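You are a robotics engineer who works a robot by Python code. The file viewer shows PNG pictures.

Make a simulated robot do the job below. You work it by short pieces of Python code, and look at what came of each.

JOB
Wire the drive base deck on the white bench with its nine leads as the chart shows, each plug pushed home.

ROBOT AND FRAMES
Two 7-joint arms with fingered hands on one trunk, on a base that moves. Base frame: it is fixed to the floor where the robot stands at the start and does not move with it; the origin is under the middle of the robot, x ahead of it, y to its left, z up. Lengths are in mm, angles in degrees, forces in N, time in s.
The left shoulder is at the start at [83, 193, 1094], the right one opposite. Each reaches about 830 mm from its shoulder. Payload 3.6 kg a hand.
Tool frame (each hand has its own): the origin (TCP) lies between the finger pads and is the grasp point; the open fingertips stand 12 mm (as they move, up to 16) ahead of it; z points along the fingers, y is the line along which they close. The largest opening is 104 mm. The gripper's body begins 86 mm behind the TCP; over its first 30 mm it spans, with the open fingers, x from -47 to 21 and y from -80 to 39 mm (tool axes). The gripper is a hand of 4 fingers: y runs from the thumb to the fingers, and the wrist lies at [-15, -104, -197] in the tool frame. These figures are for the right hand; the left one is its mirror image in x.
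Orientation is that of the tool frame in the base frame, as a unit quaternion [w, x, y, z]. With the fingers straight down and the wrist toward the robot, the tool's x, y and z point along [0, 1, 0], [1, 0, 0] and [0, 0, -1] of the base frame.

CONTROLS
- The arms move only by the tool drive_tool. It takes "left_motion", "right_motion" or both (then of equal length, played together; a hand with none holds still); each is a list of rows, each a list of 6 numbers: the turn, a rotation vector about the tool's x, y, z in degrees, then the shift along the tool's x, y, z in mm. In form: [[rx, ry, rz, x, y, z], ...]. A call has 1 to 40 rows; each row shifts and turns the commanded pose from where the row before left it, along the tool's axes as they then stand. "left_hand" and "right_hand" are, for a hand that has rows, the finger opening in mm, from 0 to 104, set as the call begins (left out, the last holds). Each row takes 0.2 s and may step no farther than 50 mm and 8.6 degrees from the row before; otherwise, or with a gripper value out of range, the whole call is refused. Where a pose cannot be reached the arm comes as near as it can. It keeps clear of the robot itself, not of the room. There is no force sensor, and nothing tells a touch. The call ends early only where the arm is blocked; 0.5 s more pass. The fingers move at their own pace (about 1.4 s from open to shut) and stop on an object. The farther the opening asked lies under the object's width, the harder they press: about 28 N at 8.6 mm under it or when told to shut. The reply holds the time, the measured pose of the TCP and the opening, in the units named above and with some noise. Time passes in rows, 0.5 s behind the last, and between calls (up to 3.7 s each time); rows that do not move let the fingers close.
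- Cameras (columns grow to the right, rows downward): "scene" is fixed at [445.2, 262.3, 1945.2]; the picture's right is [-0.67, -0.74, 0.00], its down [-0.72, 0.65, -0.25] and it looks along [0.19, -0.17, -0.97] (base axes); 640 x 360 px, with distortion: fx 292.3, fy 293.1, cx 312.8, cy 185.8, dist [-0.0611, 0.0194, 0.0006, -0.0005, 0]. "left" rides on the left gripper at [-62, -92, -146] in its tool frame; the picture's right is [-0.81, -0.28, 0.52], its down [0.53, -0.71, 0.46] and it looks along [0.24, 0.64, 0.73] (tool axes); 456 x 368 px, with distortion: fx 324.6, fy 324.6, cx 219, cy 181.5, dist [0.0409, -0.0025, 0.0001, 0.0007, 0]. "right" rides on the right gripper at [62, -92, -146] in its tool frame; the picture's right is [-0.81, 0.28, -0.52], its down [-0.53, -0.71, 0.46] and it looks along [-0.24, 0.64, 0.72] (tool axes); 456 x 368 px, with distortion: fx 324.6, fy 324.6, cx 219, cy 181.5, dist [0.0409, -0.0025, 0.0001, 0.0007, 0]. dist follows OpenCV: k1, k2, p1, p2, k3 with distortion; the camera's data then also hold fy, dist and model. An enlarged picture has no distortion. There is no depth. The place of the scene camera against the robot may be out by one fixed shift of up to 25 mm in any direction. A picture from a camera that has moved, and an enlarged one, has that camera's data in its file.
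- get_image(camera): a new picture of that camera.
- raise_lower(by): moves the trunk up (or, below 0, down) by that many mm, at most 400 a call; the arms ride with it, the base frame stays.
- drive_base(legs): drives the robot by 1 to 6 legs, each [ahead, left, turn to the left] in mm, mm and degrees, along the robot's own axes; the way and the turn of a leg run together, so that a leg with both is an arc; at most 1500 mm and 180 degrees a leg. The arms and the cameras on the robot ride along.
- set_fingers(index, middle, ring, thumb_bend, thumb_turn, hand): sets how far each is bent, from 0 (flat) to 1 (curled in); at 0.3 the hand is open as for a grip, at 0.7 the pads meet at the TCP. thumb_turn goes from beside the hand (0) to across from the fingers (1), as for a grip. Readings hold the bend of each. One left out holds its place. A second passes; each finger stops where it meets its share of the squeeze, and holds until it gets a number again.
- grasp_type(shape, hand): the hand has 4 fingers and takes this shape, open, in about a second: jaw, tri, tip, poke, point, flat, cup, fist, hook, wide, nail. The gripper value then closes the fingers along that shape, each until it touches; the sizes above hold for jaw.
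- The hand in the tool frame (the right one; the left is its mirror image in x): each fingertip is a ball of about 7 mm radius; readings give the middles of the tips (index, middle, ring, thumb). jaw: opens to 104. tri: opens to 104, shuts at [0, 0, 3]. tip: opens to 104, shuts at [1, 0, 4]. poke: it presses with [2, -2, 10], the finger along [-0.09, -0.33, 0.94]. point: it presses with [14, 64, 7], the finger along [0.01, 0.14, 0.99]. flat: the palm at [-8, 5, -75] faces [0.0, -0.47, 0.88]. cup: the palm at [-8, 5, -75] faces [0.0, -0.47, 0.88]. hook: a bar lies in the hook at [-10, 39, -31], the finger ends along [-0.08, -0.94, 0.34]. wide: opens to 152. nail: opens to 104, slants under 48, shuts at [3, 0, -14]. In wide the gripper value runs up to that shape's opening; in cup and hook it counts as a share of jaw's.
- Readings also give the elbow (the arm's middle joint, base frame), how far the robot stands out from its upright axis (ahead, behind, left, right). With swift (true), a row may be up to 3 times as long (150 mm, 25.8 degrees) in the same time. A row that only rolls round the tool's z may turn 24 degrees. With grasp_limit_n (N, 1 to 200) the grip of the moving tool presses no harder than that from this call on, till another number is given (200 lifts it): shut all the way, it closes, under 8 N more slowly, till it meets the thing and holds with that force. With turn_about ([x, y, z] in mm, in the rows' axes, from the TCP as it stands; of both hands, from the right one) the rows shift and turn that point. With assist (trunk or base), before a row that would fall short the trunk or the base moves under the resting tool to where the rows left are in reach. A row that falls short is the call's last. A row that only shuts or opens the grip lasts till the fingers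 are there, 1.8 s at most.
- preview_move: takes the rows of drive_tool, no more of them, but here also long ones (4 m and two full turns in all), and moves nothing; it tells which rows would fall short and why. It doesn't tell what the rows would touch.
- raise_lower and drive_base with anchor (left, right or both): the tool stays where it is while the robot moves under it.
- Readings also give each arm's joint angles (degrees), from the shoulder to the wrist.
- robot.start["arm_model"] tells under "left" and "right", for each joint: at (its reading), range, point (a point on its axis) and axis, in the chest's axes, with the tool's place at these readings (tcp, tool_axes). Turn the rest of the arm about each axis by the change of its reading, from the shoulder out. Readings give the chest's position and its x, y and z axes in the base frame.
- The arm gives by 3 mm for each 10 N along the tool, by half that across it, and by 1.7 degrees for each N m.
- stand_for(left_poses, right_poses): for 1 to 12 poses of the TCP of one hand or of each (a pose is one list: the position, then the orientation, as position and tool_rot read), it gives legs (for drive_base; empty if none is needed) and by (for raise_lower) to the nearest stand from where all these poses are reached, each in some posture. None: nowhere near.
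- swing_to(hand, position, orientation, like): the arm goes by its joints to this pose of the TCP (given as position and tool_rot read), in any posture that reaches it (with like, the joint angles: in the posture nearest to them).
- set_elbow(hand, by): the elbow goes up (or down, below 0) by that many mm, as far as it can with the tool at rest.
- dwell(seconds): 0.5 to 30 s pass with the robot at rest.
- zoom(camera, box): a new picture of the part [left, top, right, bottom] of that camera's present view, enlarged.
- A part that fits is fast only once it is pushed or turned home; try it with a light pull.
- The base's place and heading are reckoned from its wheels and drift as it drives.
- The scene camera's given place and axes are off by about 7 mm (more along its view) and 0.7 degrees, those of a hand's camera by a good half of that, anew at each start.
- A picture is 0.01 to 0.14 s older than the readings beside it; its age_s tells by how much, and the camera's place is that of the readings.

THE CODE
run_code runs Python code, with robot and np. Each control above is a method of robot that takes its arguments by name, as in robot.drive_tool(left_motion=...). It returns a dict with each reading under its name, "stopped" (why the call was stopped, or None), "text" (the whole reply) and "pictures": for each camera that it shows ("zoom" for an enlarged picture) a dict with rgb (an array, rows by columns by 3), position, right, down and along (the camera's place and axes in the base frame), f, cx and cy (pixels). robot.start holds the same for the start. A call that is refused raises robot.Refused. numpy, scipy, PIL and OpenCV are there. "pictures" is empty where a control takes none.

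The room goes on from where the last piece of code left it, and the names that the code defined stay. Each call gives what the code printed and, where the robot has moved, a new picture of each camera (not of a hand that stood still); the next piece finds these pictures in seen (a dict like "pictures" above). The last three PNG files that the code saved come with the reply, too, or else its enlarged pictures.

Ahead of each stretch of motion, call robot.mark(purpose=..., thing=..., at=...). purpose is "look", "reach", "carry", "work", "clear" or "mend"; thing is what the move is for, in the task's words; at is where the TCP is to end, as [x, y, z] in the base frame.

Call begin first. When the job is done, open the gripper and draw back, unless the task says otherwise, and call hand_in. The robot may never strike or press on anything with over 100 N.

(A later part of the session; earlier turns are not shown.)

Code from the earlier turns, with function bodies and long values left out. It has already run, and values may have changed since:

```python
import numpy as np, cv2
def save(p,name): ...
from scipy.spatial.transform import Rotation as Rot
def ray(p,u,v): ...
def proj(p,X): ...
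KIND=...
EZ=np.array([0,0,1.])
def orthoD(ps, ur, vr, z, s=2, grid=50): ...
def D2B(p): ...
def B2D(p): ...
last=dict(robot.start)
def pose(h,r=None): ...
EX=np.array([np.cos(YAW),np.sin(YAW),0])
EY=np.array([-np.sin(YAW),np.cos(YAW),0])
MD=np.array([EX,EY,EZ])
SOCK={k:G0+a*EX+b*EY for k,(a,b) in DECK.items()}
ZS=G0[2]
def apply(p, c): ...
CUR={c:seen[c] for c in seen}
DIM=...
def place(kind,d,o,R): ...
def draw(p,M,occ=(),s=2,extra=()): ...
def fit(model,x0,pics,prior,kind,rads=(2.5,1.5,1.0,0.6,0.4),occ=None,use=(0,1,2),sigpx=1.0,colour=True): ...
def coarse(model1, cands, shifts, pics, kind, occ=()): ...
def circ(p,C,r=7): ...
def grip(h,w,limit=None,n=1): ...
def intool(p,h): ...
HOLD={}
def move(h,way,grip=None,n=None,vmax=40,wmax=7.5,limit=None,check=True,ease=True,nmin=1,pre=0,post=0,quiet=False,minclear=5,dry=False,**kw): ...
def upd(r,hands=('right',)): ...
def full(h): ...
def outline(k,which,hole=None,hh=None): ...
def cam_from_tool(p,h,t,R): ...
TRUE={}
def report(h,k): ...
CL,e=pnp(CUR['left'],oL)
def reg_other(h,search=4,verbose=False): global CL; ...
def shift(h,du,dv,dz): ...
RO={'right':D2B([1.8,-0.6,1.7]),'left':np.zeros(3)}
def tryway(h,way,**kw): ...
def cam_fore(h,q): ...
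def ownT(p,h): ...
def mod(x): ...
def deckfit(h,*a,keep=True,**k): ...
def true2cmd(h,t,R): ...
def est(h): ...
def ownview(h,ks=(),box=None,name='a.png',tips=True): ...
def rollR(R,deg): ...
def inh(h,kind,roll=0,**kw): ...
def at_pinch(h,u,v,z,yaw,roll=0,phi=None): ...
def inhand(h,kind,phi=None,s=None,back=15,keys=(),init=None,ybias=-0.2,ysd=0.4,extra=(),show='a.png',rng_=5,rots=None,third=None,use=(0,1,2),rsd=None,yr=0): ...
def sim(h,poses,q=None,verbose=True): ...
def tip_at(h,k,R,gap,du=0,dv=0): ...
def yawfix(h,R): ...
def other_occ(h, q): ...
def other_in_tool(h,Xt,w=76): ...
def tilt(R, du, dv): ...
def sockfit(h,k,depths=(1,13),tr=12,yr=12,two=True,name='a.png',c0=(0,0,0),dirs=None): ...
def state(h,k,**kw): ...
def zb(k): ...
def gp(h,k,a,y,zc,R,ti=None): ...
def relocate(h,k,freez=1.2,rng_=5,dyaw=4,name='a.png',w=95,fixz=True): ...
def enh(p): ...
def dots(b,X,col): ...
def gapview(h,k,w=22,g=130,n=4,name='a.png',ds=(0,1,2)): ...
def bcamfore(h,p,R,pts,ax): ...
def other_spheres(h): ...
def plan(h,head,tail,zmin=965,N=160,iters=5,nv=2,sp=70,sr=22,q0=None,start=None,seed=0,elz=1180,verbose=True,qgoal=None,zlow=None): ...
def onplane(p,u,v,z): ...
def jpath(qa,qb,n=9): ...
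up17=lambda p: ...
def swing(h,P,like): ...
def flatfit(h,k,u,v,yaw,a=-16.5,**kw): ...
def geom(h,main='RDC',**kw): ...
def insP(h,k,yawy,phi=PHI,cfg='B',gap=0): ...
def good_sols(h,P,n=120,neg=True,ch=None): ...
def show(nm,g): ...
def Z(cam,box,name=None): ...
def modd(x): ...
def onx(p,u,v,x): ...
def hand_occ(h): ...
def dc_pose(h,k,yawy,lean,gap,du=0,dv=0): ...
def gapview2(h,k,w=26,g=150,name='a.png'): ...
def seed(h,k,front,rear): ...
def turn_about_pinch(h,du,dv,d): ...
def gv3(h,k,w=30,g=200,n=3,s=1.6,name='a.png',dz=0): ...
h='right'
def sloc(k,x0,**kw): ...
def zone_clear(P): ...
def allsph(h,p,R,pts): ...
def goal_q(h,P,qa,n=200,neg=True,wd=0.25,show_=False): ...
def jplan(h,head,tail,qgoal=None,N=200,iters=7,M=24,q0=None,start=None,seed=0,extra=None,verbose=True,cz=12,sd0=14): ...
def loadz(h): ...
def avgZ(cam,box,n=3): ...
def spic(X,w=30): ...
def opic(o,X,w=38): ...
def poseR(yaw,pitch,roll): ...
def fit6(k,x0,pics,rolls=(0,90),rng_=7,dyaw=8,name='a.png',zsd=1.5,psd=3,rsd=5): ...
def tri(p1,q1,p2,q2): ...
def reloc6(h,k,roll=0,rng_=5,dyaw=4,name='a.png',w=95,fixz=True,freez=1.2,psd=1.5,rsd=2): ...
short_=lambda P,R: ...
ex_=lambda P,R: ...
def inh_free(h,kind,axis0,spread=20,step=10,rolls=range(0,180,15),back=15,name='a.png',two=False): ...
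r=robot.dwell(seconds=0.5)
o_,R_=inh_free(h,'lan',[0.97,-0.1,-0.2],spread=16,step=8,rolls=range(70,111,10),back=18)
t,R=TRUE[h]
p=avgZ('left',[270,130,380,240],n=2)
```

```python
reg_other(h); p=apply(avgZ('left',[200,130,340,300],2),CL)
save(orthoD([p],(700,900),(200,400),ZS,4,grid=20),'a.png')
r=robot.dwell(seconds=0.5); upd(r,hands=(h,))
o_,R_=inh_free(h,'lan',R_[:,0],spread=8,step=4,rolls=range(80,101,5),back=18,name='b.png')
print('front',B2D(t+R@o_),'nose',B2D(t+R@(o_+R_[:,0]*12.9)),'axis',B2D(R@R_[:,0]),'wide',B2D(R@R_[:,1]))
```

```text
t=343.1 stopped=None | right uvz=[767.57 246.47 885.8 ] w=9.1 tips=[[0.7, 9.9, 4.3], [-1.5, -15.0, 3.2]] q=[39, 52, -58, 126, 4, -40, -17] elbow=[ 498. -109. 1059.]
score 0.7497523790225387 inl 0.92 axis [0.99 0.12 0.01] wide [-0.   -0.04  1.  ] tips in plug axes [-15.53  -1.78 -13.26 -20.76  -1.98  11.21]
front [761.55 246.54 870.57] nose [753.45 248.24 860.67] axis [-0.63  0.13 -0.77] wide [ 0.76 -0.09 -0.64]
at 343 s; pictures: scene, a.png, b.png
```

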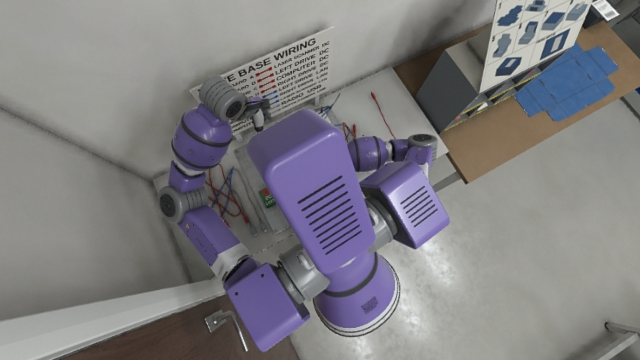

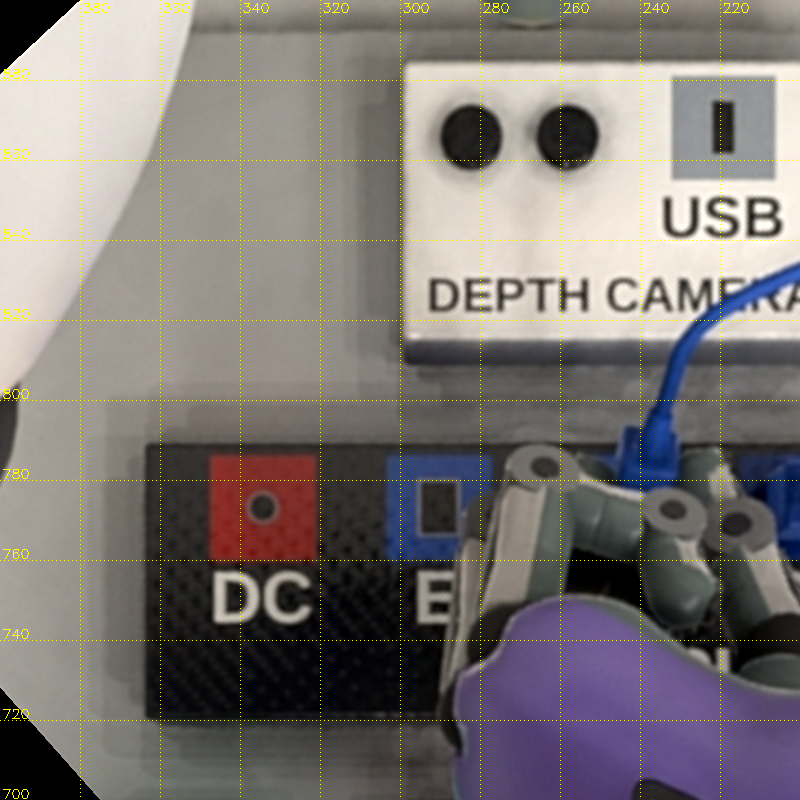

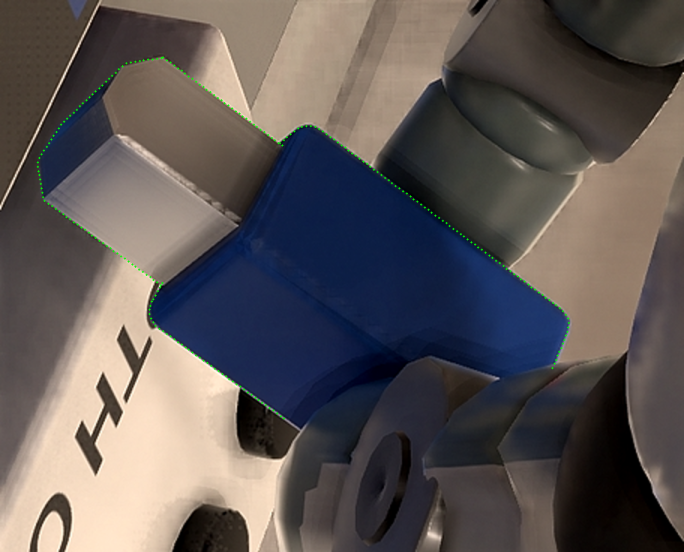

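```python
mid=np.array(last[h+'_fingertips'])[[0,3]].mean(0); t,R=TRUE[h]; Pm=B2D(t+R@mid); print(Pm)
def pin(u,v,z): return shift(h,*(np.array([u,v,z])-Pm))
W1=pin(813,281,874); W2=pin(813,283,855.5); W3=pin(803,283,856); W4=pin(795,283,859)
robot.mark(purpose='mend',thing='blue lead plug, stand it upright in the fingers',at=list(map(float,W4[0])))
r=move(h,[W1,W2],n=5)
r=move(h,[W3,W4],n=4)
t,R=pose(h); deckfit(h,main='CDC',init=(t+RO[h],R),show=None,search=3); t,R=TRUE[h]
ownview(h,box=[140,190,270,290],name='b.png')
print(B2D(t+R@np.array(last[h+'_fingertips'])[[0,3]].mean(0)))
```

```text
[771.67 245.34 885.73]
right rows 5 max err 0.0 min clear 24 (sphere 10) min margin 20 end [ 44.  42. -61. 112.   6. -37. -21.] elbow [ 528.  -62. 1034.]
t=344.6 stopped=None | right uvz=[808.27 285.06 854.5 ] w=9.1 tips=[[0.7, 9.9, 4.3], [-1.5, -15.0, 3.2]] q=[44, 42, -61, 112, 6, -37, -21] elbow=[ 525.  -63. 1031.]
  read-cmd [-0.8   0.23 -1.95] ang 0.19
right rows 4 max err 0.0 min clear 25 (sphere 10) min margin 28 end [ 42.  43. -60. 116.   4. -39. -20.] elbow [ 517.  -67. 1032.]
t=346.6 stopped=None | right uvz=[791.93 284.8  858.5 ] w=6.1 tips=[[0.8, 9.7, 4.7], [-1.1, -13.4, 3.0]] q=[41, 42, -60, 116, 3, -39, -20] elbow=[ 513.  -69. 1027.]
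  read-cmd [ 0.85 -0.03 -1.45] ang 0.19
deck: true-cmd [ 0.18  1.71 -0.09] true-read [-0.67  1.75  1.36] rot [-0.16 -0.01 -0.02] [] sd [0.06 0.03 0.03] SDC:24/44,19/24 CDC:35/48,20/24 E:31/41,23/23 F:36/48,32/32
  TIP rel CDC [  3.45 -47.99  -6.38] front z 3.54 tilt u,v -36.0 7.4 yaw -5.9
[794.2  284.48 857.56]
at 347 s; pictures: scene, right, b.png
```

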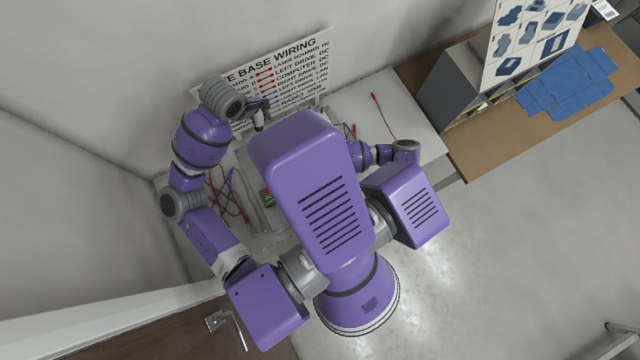

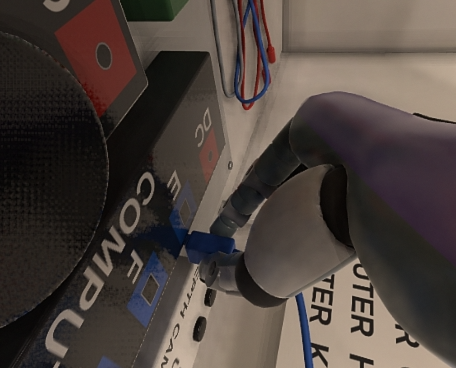

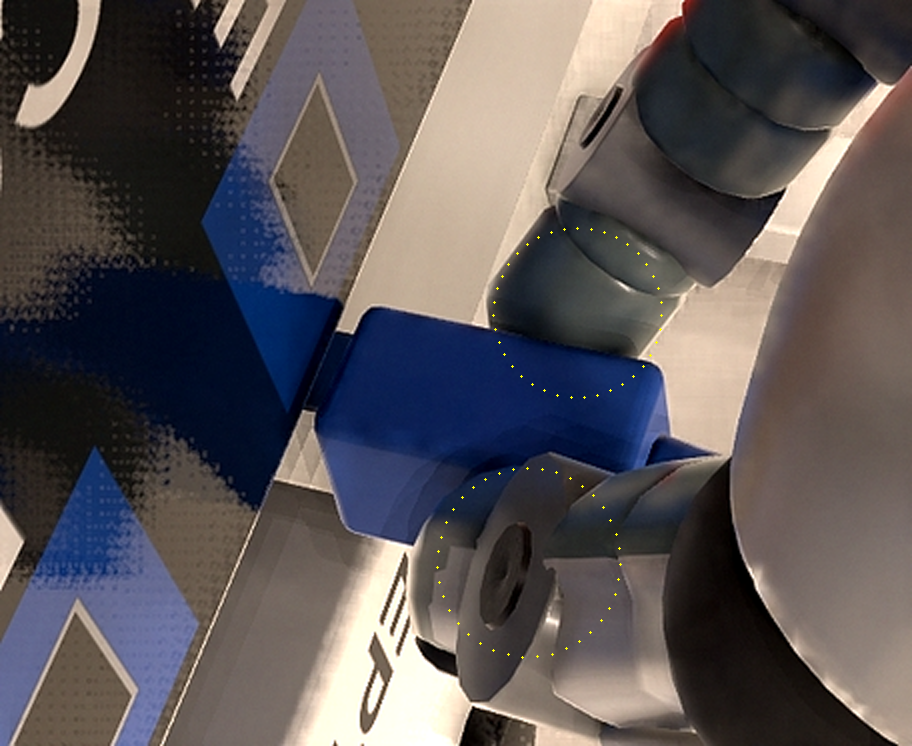

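```python
inh(h,'lan',roll=90,phi=47,back=18,rng_=6,rots=[(a,b,c) for a in(84,90,96) for b in(-8,-4,0,4,8,12) for c in(-6,0,6)]); report(h,'E')
```

```text
inhand x [ 0.08 -0.31  3.88 91.72  7.8  -0.64] inl 0.5 tip [22.53 -2.5  24.56] centre-mid [-0.31  3.82] back 17.6
  tips in plug axes [-16.42  -4.08 -11.75 -18.7   -3.64  11.37]
  TIP rel E [ 22.32  -7.51 -12.17] front z 0.69 tilt u,v -5.0 -2.1 yaw -4.8
at 347 s; pictures: a.png
```

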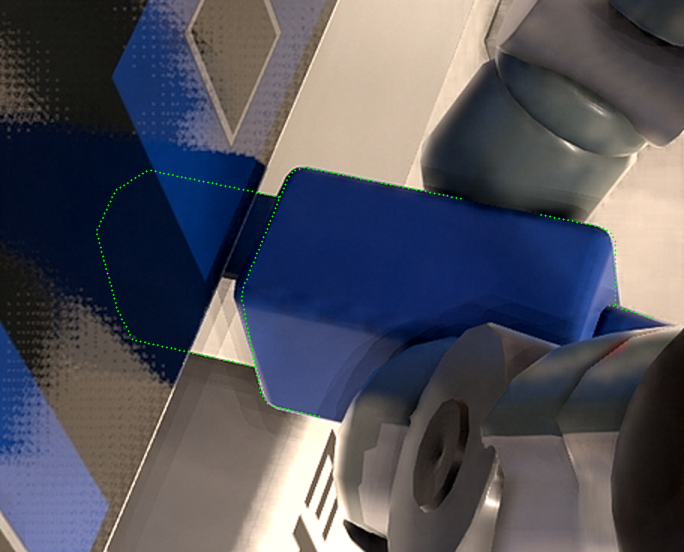

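```python
r=move(h,[shift(h,-4,0,2)],n=2)
r=grip(h,5,limit=16,n=3)
r=move(h,[shift(h,2,0,4),shift(h,0,-4,22)],n=3)
inh(h,'lan',roll=90,phi=47,back=18,rng_=6,rots=[(a,b,c) for a in(84,90,96) for b in(-8,-4,0,4,8,12) for c in(-6,0,6)])
```

```text
right rows 2 max err 0.0 min clear 36 (sphere 10) min margin 27 end [ 41.  43. -60. 117.   4. -40. -20.] elbow [ 515.  -68. 1032.]
t=347.7 stopped=None | right uvz=[786.81 283.8  859.9 ] w=7.8 tips=[[0.8, 9.7, 4.7], [-1.1, -13.4, 3.0]] q=[41, 43, -60, 117, 3, -40, -20] elbow=[ 515.  -66. 1032.]
  read-cmd [-0.26 -1.03 -2.05] ang 0.19
t=349.2 stopped=None | right uvz=[786.79 283.9  859.9 ] w=5.7 tips=[[1.5, 6.4, 4.1], [-5.8, -13.1, 3.0]] q=[41, 43, -60, 117, 3, -40, -20] elbow=[ 515.  -66. 1032.]
right rows 3 max err 0.0 min clear 43 (sphere 10) min margin 23 end [ 43.  45. -60. 121.   6. -42. -20.] elbow [ 520.  -76. 1041.]
t=351.0 stopped=None | right uvz=[788.73 280.37 883.8 ] w=6.7 tips=[[0.8, 6.4, 2.8], [-7.4, -12.6, 1.6]] q=[43, 45, -60, 120, 6, -43, -20] elbow=[ 519.  -78. 1041.]
  read-cmd [ 1.65 -0.46 -0.15] ang 0.19
inhand x [  0.61  -0.47   4.41 100.56   7.35  -9.22] inl 0.27 tip [18.98 -8.48 23.59] centre-mid [-0.45  4.42] back 18.1
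  tips in plug axes [-15.97  -8.34  -8.91 -20.23  -0.56   9.83]
at 352 s; pictures: scene, right, a.png
```

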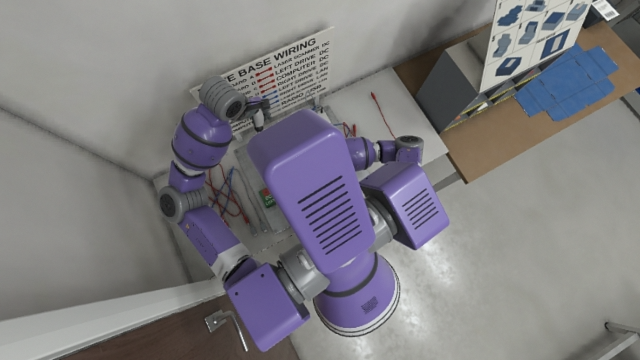

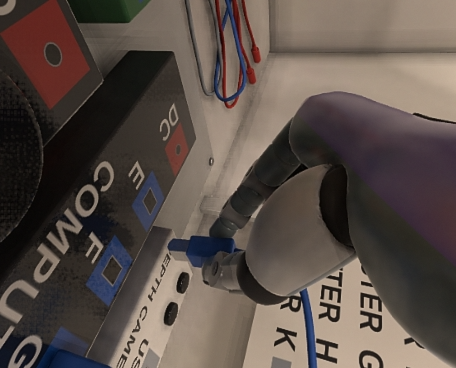

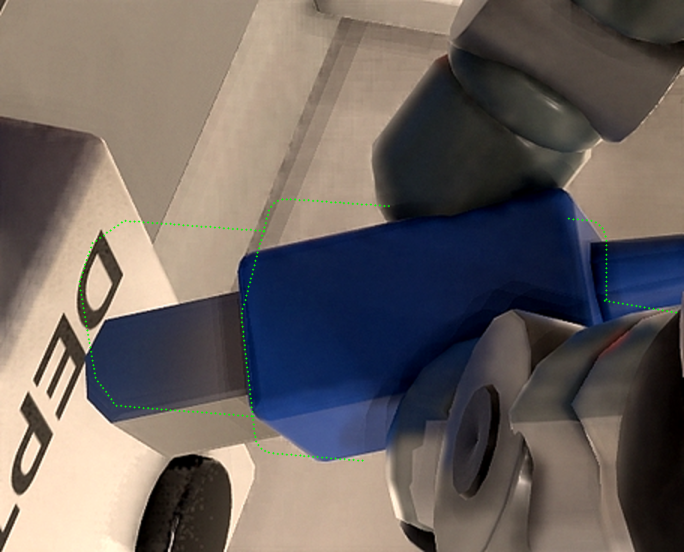

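```python
r=robot.dwell(seconds=0.5); upd(r,hands=(h,))
o_,R_=inh_free(h,'lan',[0.75,-0.28,0.6],spread=16,step=8,rolls=range(70,111,10),back=18)
t,R=pose(h); deckfit(h,main='E',init=(t+RO[h],R),show=None,search=3); t,R=TRUE[h]
print('front',B2D(t+R@o_),'nose',B2D(t+R@(o_+R_[:,0]*12.9)),'axis',B2D(R@R_[:,0]),'wide',B2D(R@R_[:,1]))
HOLD[h].update(o=o_,R=R_)
```

```text
t=356.3 stopped=None | right uvz=[788.73 280.37 883.5 ] w=7.1 tips=[[0.0, 9.2, 3.3], [-1.6, -14.9, 2.2]] q=[43, 45, -60, 120, 6, -43, -20] elbow=[ 519.  -78. 1041.]
score 0.5976960722451345 inl 0.8 axis [ 0.78 -0.05  0.63] wide [-0.63  0.03  0.78] tips in plug axes [-17.77  -1.53 -13.38 -18.57  -2.    10.78]
deck: true-cmd [1.33 0.49 0.76] true-read [-0.32  0.96  1.21] rot [-0.13  0.06  0.01] [] sd [0.03 0.01 0.02] SDC:11/47,15/24 CDC:36/48,24/24 E:36/48,32/32 F:36/48,32/32 G:21/23,0/15
  TIP rel E [ 20.68 -18.67  16.19] front z 28.84 tilt u,v -5.1 -10.5 yaw -14.5
front [792.13 275.62 865.57] nose [791.8  274.65 852.71] axis [-0.03 -0.07 -1.  ] wide [ 1.   -0.03 -0.02]
at 360 s; pictures: scene, a.png
```

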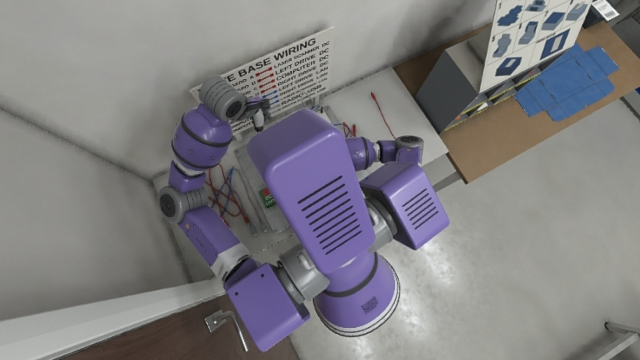

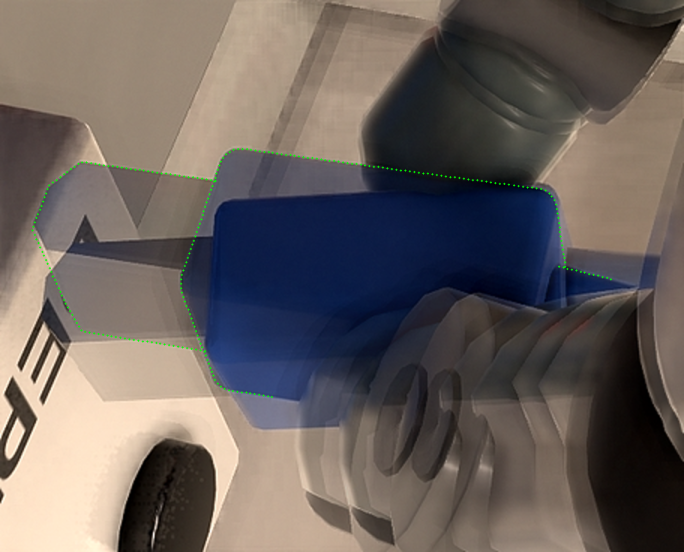

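```python
k='F'; nose=B2D(t+R@(o_+R_[:,0]*12.9)); tgt=B2D(SOCK[k])+[0,-1,7]
robot.mark(purpose='carry',thing='blue lead plug to COMPUTER F',at=list(map(float,shift(h,*(tgt-nose))[0])))
r=move(h,[shift(h,*(tgt-nose))],grip=8.2,limit=8,n=4,pre=1)
def quick(h,k,axis0,back=18,name='a.png',rolls=range(80,101,10),spread=16):
    t,R=pose(h); deckfit(h,main=k,init=(t+RO[h],R),show=None,search=3); t,R=TRUE[h]
    o_,R_=inh_free(h,HOLD[h]['kind'],axis0,spread=spread,step=spread/2,rolls=rolls,back=back,name=name); HOLD[h].update(o=o_,R=R_); return report(h,k)
e=quick(h,k,[0.8,0,0.6])
```

```text
right rows 4 max err 0.0 min clear 40 (sphere 9) min margin 20 end [ 38.  51. -58. 124.   4. -39. -18.] elbow [ 498. -101. 1053.]
t=361.8 stopped=None | right uvz=[768.   250.81 878.1 ] w=6.9 tips=[[1.1, 10.4, 5.0], [-3.6, -14.8, 2.5]] q=[38, 51, -58, 124, 3, -39, -18] elbow=[ 498. -103. 1052.]
  read-cmd [-0.33 -0.75  0.79] ang 0.32
deck: true-cmd [0.09 1.06 1.66] true-read [0.42 1.81 0.86] rot [-0.17  0.04  0.1 ] [] sd [0.03 0.02 0.02] SDC:27/48,19/24 CDC:48/48,24/24 E:48/48,32/32 F:24/45,18/32 G:37/48,1/32 DUSB:37/48,9/32
  TIP rel F [-1.17 -0.42  7.88] front z 20.76 tilt u,v -1.4 -4.3 yaw -1.4
score 0.4012455754529904 inl 0.84 axis [0.97 0.08 0.21] wide [-0.2  -0.12  0.97] tips in plug axes [-22.82  -7.54 -13.01 -30.06  -6.04  11.66]
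  TIP rel F [-13.44   5.23   0.54] front z 11.96 tilt u,v -26.4 4.7 yaw -11.4
at 362 s; pictures: scene, right, a.png
```

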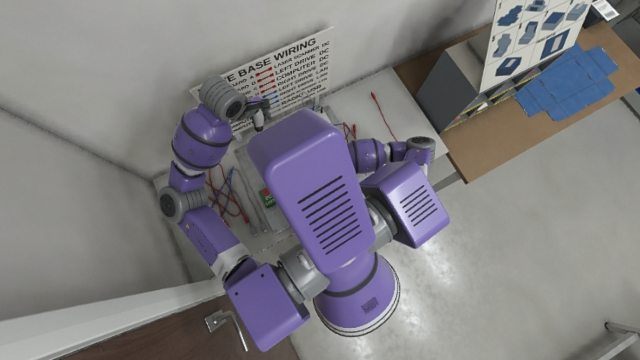

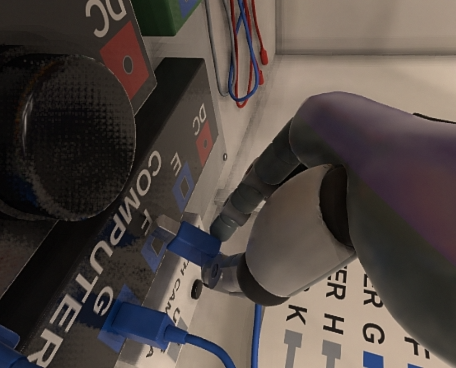

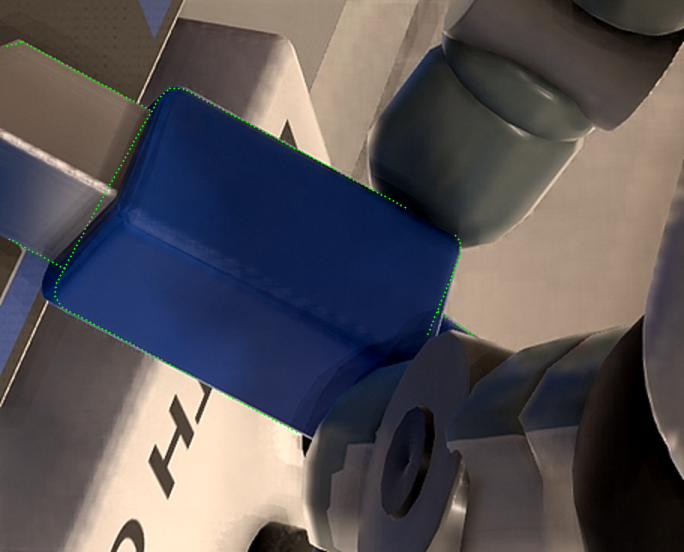

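```python
r=robot.dwell(seconds=0.5); upd(r,hands=(h,))
t,R=TRUE[h]; reg_other(h)
pr=cam_from_tool(avgZ(h,[140,190,260,290],2),h,t,R); pr['occ']=[V@R.T+t for V in hand_occ(h)]
pl=opic('left',D2B([772,246,865]),w=30)
H=HOLD[h]; o0=t+R@H['o']; R0=R@H['R']
def pz(x): return o0+x[:3],R0@Rot.from_euler('xyz',x[3:],degrees=True).as_matrix()
mod=lambda x:[place('lan',DIM['lan'],*pz(x))]
x,inf=fit(mod,np.zeros(6),[pr],lambda x:x/np.array([3,3,3,8,8,8]),'lan',rads=(1.5,1.2,.8,.5,.3,.25))
o,Rr=pz(x); tp=np.array(last[h+'_fingertips'])[[0,3]]@R.T+t
print(x,inf['inl'],'front',B2D(o),'nose',B2D(o+Rr[:,0]*12.9),'axis',B2D(Rr[:,0]),'wide',B2D(Rr[:,1]),'tips',((tp-o)@Rr).ravel())
save(draw(pr,mod(x),extra=[(circ(pr,q),(255,255,0)) for q in tp]),'a.png'); save(draw(pl,mod(x),extra=[(circ(pl,q),(255,255,0)) for q in tp]),'b.png')
```

```text
t=362.3 stopped=None | right uvz=[768.   250.81 877.8 ] w=9.1 tips=[[0.7, 10.0, 3.8], [-3.6, -14.8, 2.5]] q=[38, 51, -58, 124, 3, -39, -18] elbow=[ 495. -101. 1051.]
[-5.94 -1.16  2.07 -6.78 -6.73 -8.93] 0.92 front [760.1  247.94 853.1 ] nose [752.26 247.86 842.86] axis [-0.61 -0.01 -0.79] wide [ 0.79 -0.04 -0.61] tips [-24.89  -5.38 -14.08 -28.9   -6.84  10.76]
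at 362 s; pictures: scene, a.png, b.png
```

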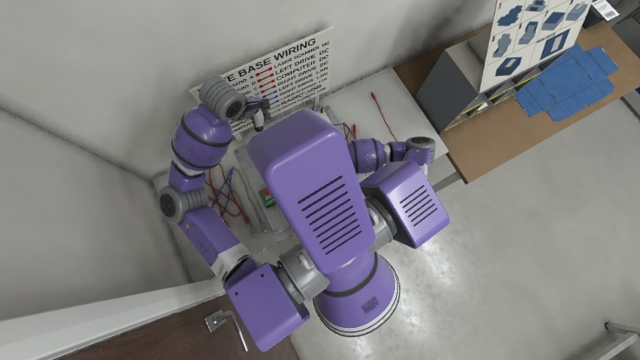

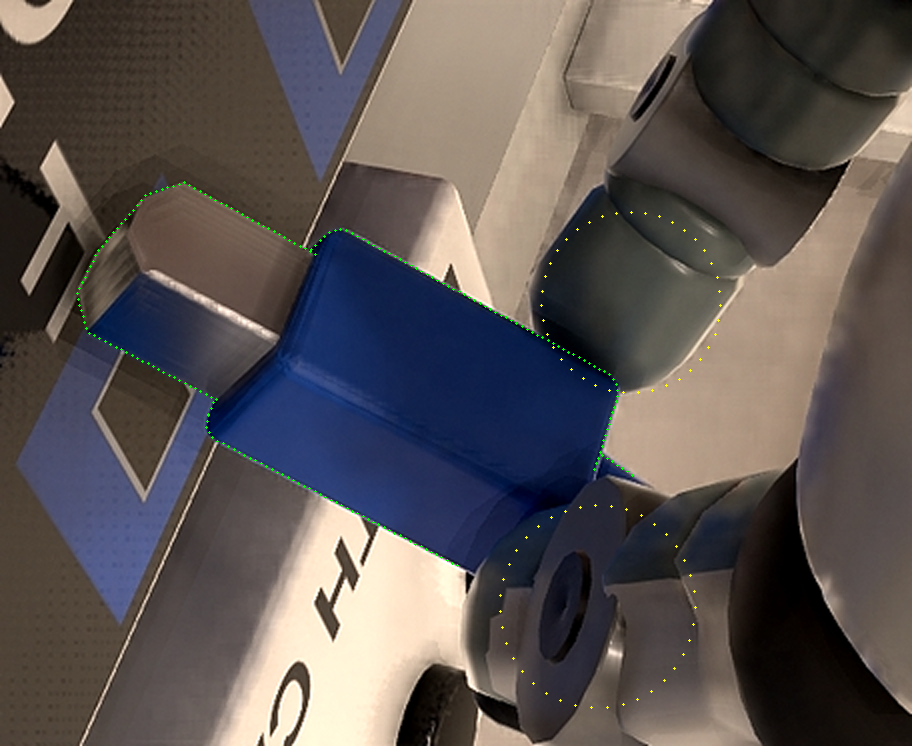

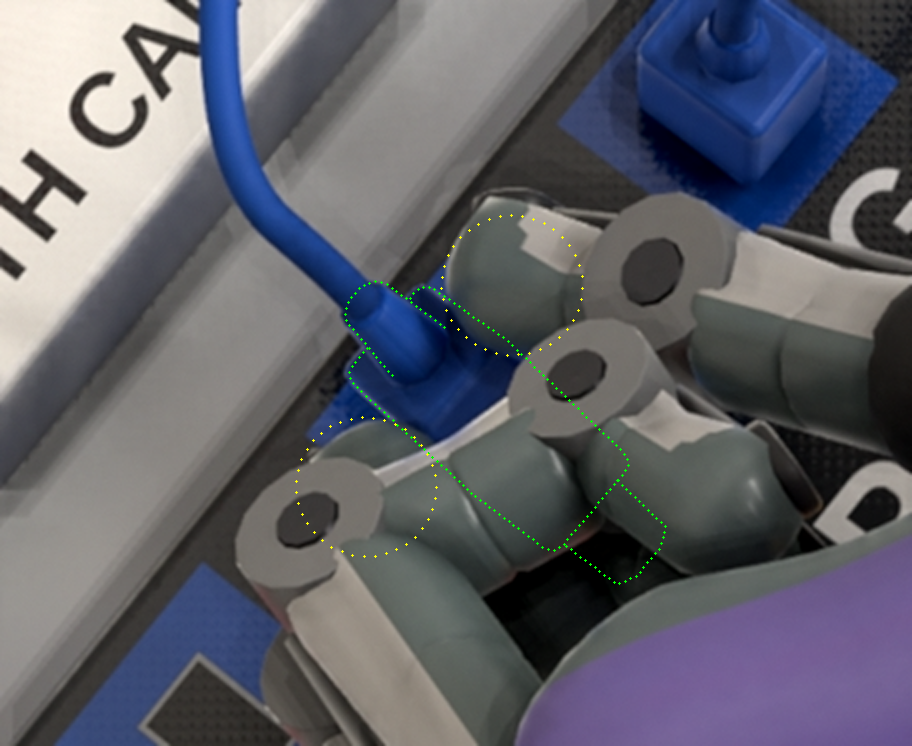

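```python
def occ_px(p,poly,d=200):
    out=[]
    for q in poly:
        o,dv=ray(p,*q); out+= [o+dv*d,o+dv*(d+2)]
    return np.array(out)
pl['occ']=[occ_px(pl,np.array([(150,235),(255,200),(456,200),(456,373),(100,373)])),occ_px(pl,np.array([(222,140),(235,95),(456,90),(456,200),(255,200),(240,172)]))]
x,inf=fit(mod,x,[pr,pl],lambda y:(y-x)/np.array([3,3,3,8,8,8]),'lan',rads=(1.5,1.2,.8,.5,.4))
o,Rr=pz(x); nose=B2D(o+Rr[:,0]*12.9)
print(x,inf['inl'],'front',B2D(o),'nose',nose,'axis',B2D(Rr[:,0]),'wide',B2D(Rr[:,1]),'tips',((tp-o)@Rr).ravel(),'P',B2D(tp.mean(0)))
save(np.hstack([cv2.resize(draw(q,mod(x)),(684,552)) for q in (pr,pl)]),'a.png')
O=outline('F','hole')[0]@MD.T; print(O.min(0),O.max(0))
```

```text
[-5.39 -1.04  1.87 -6.31 -6.89 -9.23] 0.71 front [760.6 248.2 852.9] nose [752.7  248.09 842.7 ] axis [-0.61 -0.01 -0.79] wide [ 0.79 -0.05 -0.61] tips [-24.74  -6.13 -13.69 -28.68  -7.43  11.17] P [771.64 250.03 878.12]
[766.53 241.86 839.42] [779.58 250.91 839.42]
at 362 s; pictures: a.png
```

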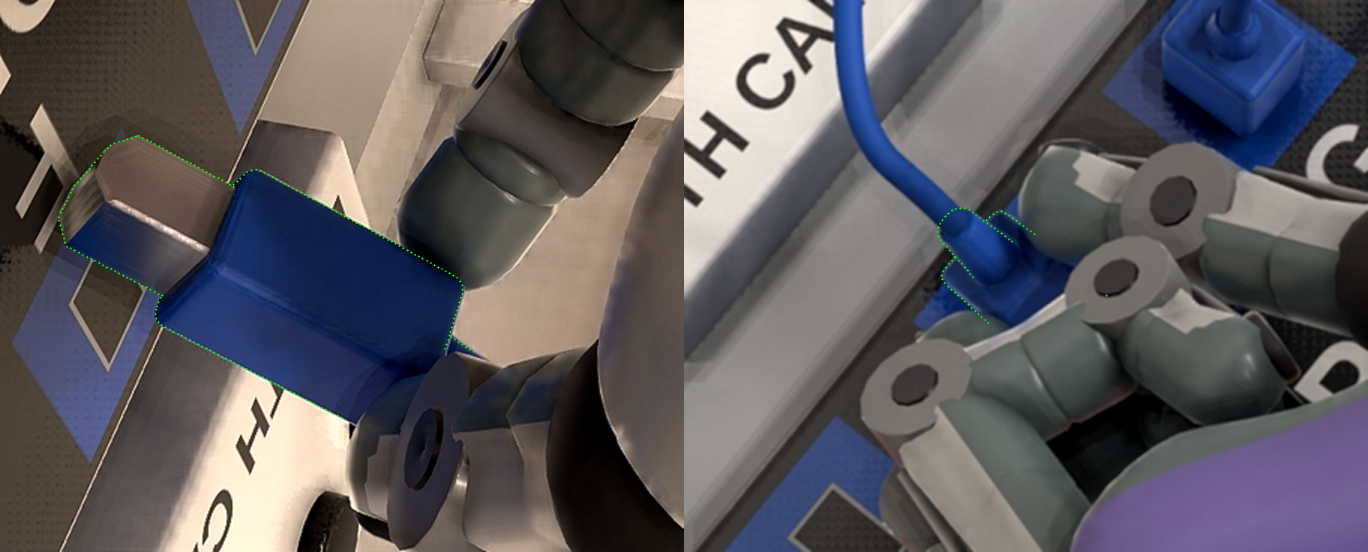

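```python
robot.mark(purpose='work',thing='blue lead plug into COMPUTER F',at=list(map(float,shift(h,0,-2,-12)[0])))
r=move(h,[shift(h,2,0,1.2),shift(h,18.8,-1.5,1.0)],n=4)
def jointfit(h,k,o0,R0,name='a.png',left=True,sd=(3,3,3,8,8,8),search=True):
    t,R=pose(h); deckfit(h,main=k,init=(t+RO[h],R),show=None,search=3); t,R=TRUE[h]; kind=KIND[k]
    C=SOCK[k]; slab=np.array([C+a*EX+b*EY+c*EZ for a in(-60,60) for b in(-60,60) for c in(0.3,-40)])
    ref=cam_from_tool(CUR[h],h,t,R); u,v=proj(ref,o0-R0[:,0]*6)
    pr=cam_from_tool(Z(h,[u-55,v-45,u+55,v+45]),h,t,R); pr['occ']=[V@R.T+t for V in hand_occ(h)]+[slab]
    def pz(x): Rr=R0@Rot.from_euler('xyz',x[3:],degrees=True).as_matrix(); return o0-R0[:,0]*10+Rr[:,0]*10+x[:3],Rr
    mod=lambda x:[place(kind,DIM[kind],*pz(x))]; x0=np.zeros(6)
    if search:
        g=np.arange(-5,5.1,0.5); sh=np.array([pr['right']*a+pr['down']*b for a in g for b in g]); gg=(-10,-5,0,5,10)
        sc,c_,d=coarse(lambda c_:mod(np.r_[0,0,0,c_])[0],[(a,b,e) for a in(-8,0,8) for b in gg for e in gg],sh,[pr],kind); x0=np.r_[d,c_]
    x,inf=fit(mod,x0,[pr],lambda y:(y-x0)/np.array(sd),kind,rads=(1.5,1.2,.8,.5,.3,.25))
    o,Rr=pz(x); tp=np.array(last[h+'_fingertips'])[[0,3]]@R.T+t
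    print('inl',inf['inl'],'nose rel',B2D(o+Rr[:,0]*DIM[kind]['l']-C),'axis',B2D(Rr[:,0]),'wide',B2D(Rr[:,1]),'tips',((tp-o)@Rr).ravel(),'P rel',B2D(tp.mean(0)-C))
    ims=[cv2.resize(draw(pr,mod(x),extra=[(outline(k,'hole')[0],(255,255,0))]),(820,671))]
    if left: ims.append(cv2.resize(draw(opic('left',o-Rr[:,0]*15,w=30),mod(x)),(820,671)))
    save(np.hstack(ims),name); return o,Rr
o,Rr=jointfit(h,k,o+D2B([18.8,-1.5,1]),Rr)
```

```text
right rows 4 max err 0.0 min clear 42 (sphere 9) min margin 21 end [ 41.  50. -59. 121.   7. -37. -20.] elbow [ 509.  -98. 1056.]
t=363.6 stopped=None | right uvz=[788.29 248.16 876.6 ] w=8.4 tips=[[1.4, 8.6, 4.1], [-0.8, -13.8, 3.6]] q=[42, 50, -60, 120, 6, -37, -18] elbow=[ 513. -100. 1059.]
  read-cmd [ 1.16 -1.9  -1.71] ang 0.33
deck: true-cmd [1.89 0.55 0.14] true-read [0.73 2.45 1.85] rot [-0.07  0.11  0.17] [] sd [0.04 0.02 0.03] SDC:6/29,20/24 CDC:48/48,24/24 E:43/48,32/32 F:26/41,24/29 G:28/48,1/32 DUSB:38/48,21/32
  TIP rel F [7.12 3.19 0.04] front z 11.45 tilt u,v -26.4 4.7 yaw -11.4
inl 0.86 nose rel [-2.92  2.29  3.21] axis [-0.64  0.08 -0.76] wide [ 0.76 -0.11 -0.65] tips [-24.63  -5.66 -12.87 -28.44  -4.96   9.31] P rel [18.59  1.42 36.75]
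at 364 s; pictures: scene, right, a.png
```

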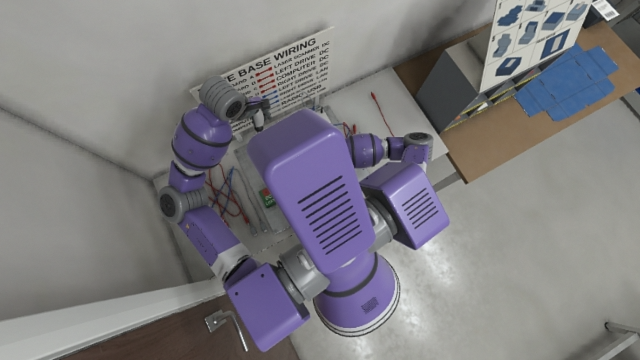

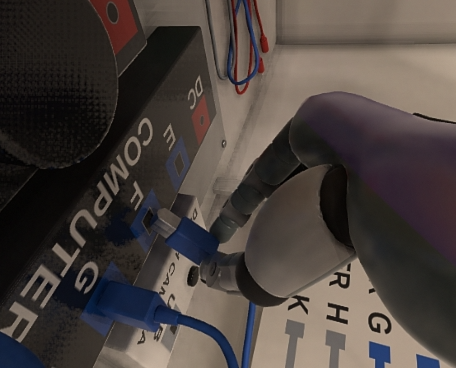

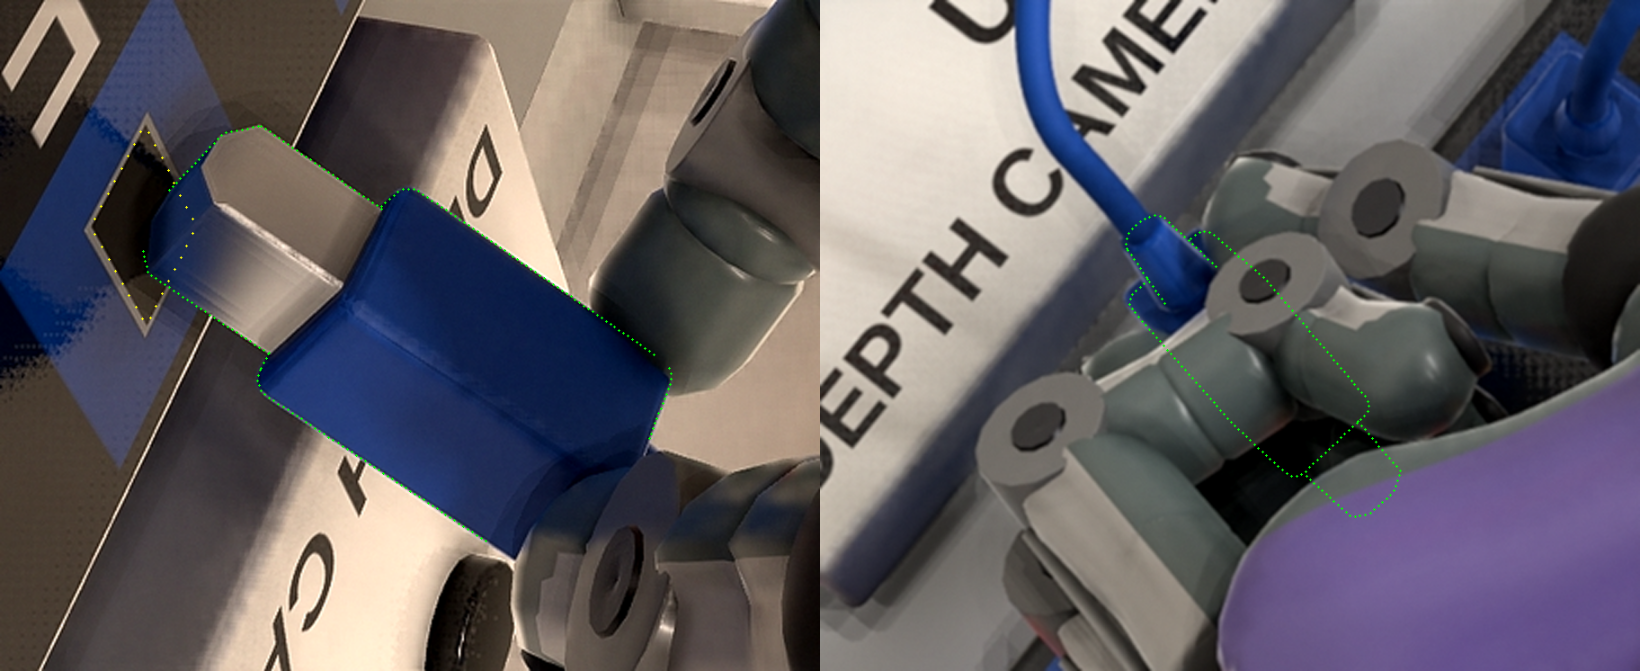

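```python
r=move(h,[shift(h,1.8,-2.0,0),shift(h,1.8,-2.0,-3.6)],n=2,vmax=3)
o,Rr=jointfit(h,k,o+D2B([1.8,-2,-3.3]),Rr,left=False)
```

```text
right rows 2 max err 0.0 min clear 44 (sphere 9) min margin 23 end [ 42.  51. -60. 120.   7. -36. -19.] elbow [ 511.  -99. 1059.]
t=364.5 stopped=None | right uvz=[789.95 246.11 874.2 ] w=8.3 tips=[[1.4, 8.6, 4.1], [-1.5, -14.1, 3.6]] q=[42, 51, -60, 120, 6, -36, -18] elbow=[ 510. -100. 1058.]
  read-cmd [ 1.02 -1.95 -0.51] ang 0.33
deck: true-cmd [ 2.07 -0.22  0.15] true-read [1.05 1.73 0.66] rot [-0.1   0.1   0.15] [] sd [0.05 0.03 0.03] SDC:4/25,12/16 CDC:48/48,24/24 E:45/48,32/32 F:27/42,21/24 G:38/48,1/32 DUSB:33/48,24/32
  TIP rel F [ 9.1   0.41 -3.55] front z 7.86 tilt u,v -26.4 4.7 yaw -11.5
inl 0.9 nose rel [-2.3   0.47  0.61] axis [-0.68  0.1  -0.73] wide [ 0.72 -0.09 -0.69] tips [-24.35  -5.68 -12.82 -29.27  -5.63   9.53] P rel [20.78 -1.51 33.43]
at 365 s; pictures: scene, right, a.png
```

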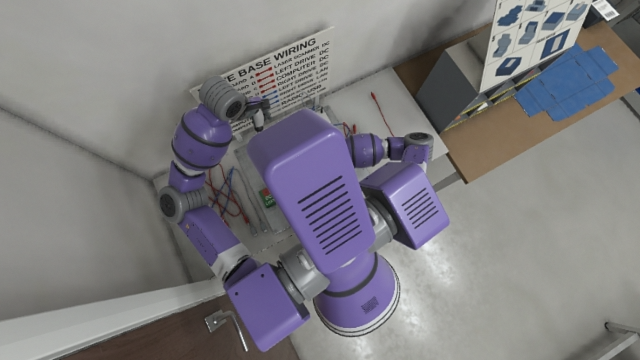

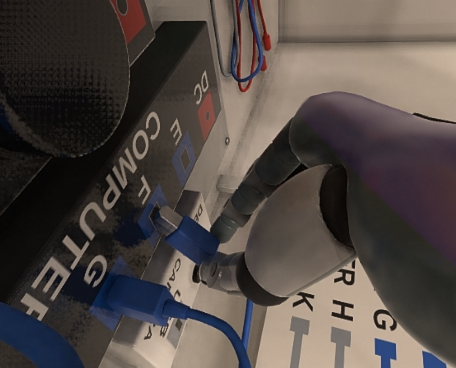

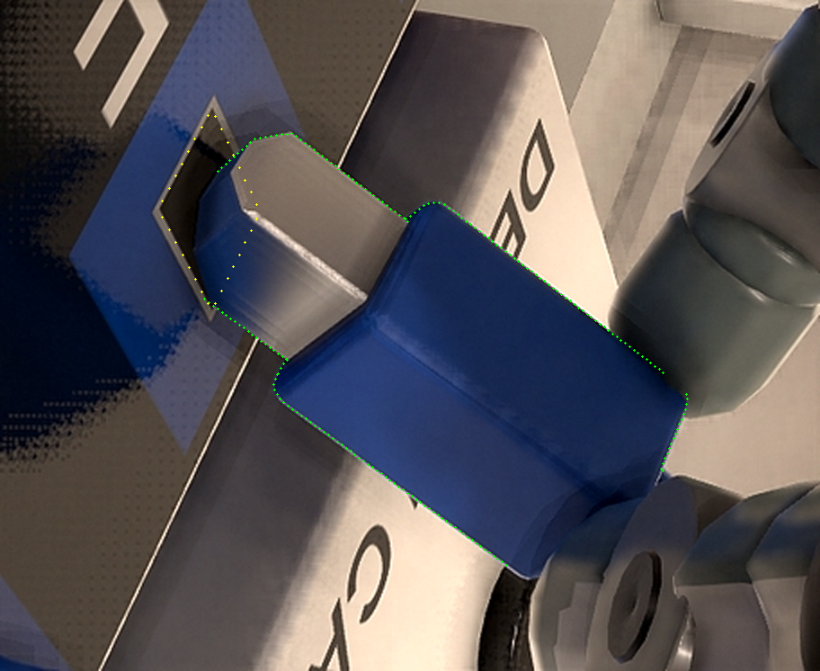

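```python
t,R=TRUE[h]; Pm=B2D(t+R@np.array(last[h+'_fingertips'])[[0,3]].mean(0)); print(Pm)
W0=pin(796,247,882); W1=pin(819,310,880); W2=pin(819,312,863); W3=pin(804,312,866); W4=pin(793,312,870); W5=pin(789,312,871)
robot.mark(purpose='mend',thing='blue lead plug, stand it upright in the fingers',at=list(map(float,W5[0])))
r=move(h,[W0,W1,W2],n=8)
r=move(h,[W3,W4],n=5)
t,R=pose(h); deckfit(h,main='CDC',init=(t+RO[h],R),show=None,search=3); t,R=TRUE[h]
ownview(h,box=[130,180,260,290],name='b.png')
print(B2D(t+R@np.array(last[h+'_fingertips'])[[0,3]].mean(0)))
```

```text
[793.83 244.88 872.5 ]
right rows 8 max err 0.0 min clear 31 (sphere 10) min margin 23 end [ 47.  38. -63. 111.   6. -41. -21.] elbow [ 542.  -39. 1027.]
t=366.5 stopped=None | right uvz=[815.58 314.59 863.7 ] w=8.3 tips=[[0.9, 10.5, 3.8], [0.2, -11.7, 3.5]] q=[47, 37, -62, 110, 6, -41, -21] elbow=[ 542.  -38. 1028.]
  read-cmd [ 1.48 -0.59 -1.51] ang 0.33
right rows 5 max err 0.0 min clear 32 (sphere 10) min margin 27 end [ 44.  39. -62. 117.   3. -45. -20.] elbow [ 529.  -45. 1023.]
t=368.7 stopped=None | right uvz=[787.87 313.59 873.1 ] w=8.3 tips=[[0.9, 10.5, 3.8], [0.2, -11.7, 3.5]] q=[44, 38, -62, 116, 3, -45, -20] elbow=[ 527.  -46. 1018.]
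  read-cmd [-0.23 -1.59  0.89] ang 0.33
deck: true-cmd [ 1.61 -0.16  2.27] true-read [1.84 1.43 1.37] rot [-0.15 -0.02  0.12] [] sd [0.04 0.01 0.02] SDC:24/25,14/15 CDC:24/47,24/24 E:25/48,32/32 F:25/31,32/32
  TIP rel CDC [  7.89 -20.41  -3.96] front z 7.47 tilt u,v -26.3 4.7 yaw -11.5
[792.12 314.22 871.73]
at 370 s; pictures: scene, right, b.png
```

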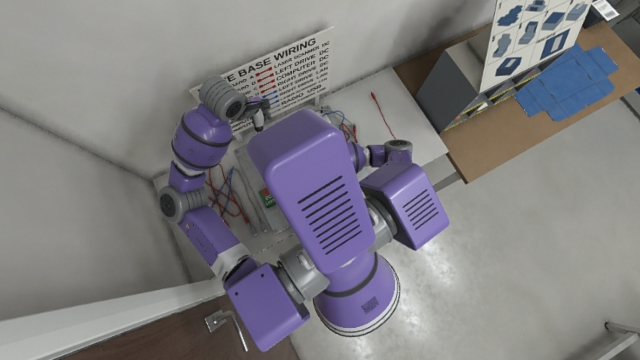

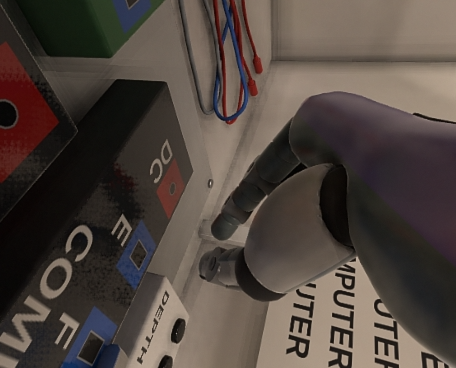

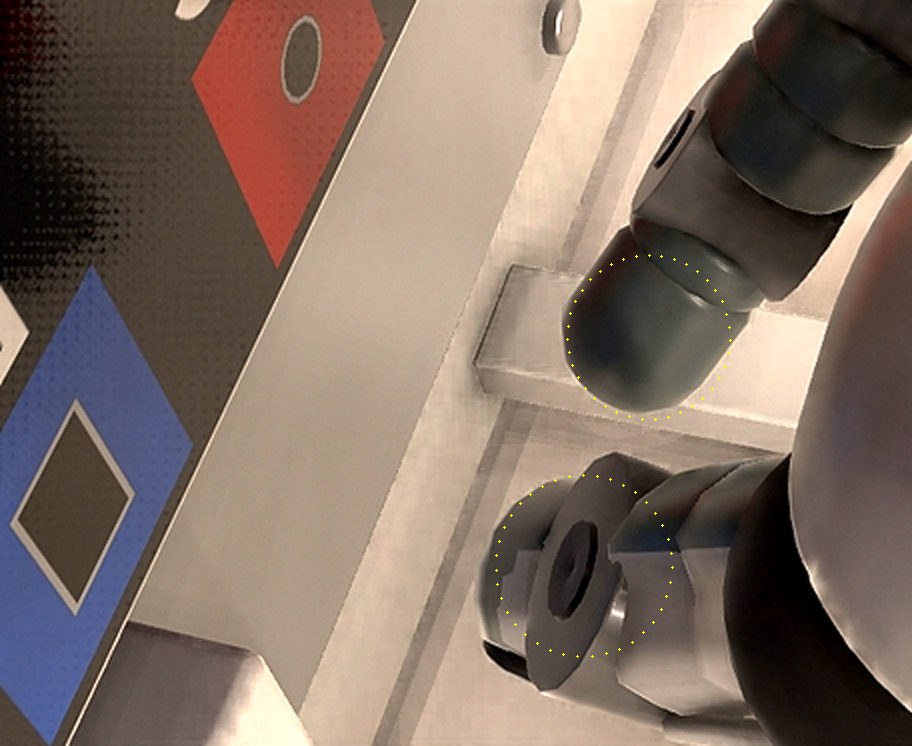

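```python
HOLD[h]=None
p=avgZ('left',[220,60,400,260],n=2); save(cv2.resize(p['rgb'],None,fx=2.2,fy=2.2,interpolation=cv2.INTER_CUBIC),'a.png')
p=avgZ('right',[20,260,200,368],n=2); save(cv2.resize(p['rgb'],None,fx=1.8,fy=1.8,interpolation=cv2.INTER_CUBIC),'b.png')
p=avgZ('scene',[305,85,385,145],n=2); save(cv2.resize(p['rgb'],None,fx=1.6,fy=1.6,interpolation=cv2.INTER_CUBIC),'c.png')
```

```text
at 370 s; pictures: a.png, b.png, c.png
```

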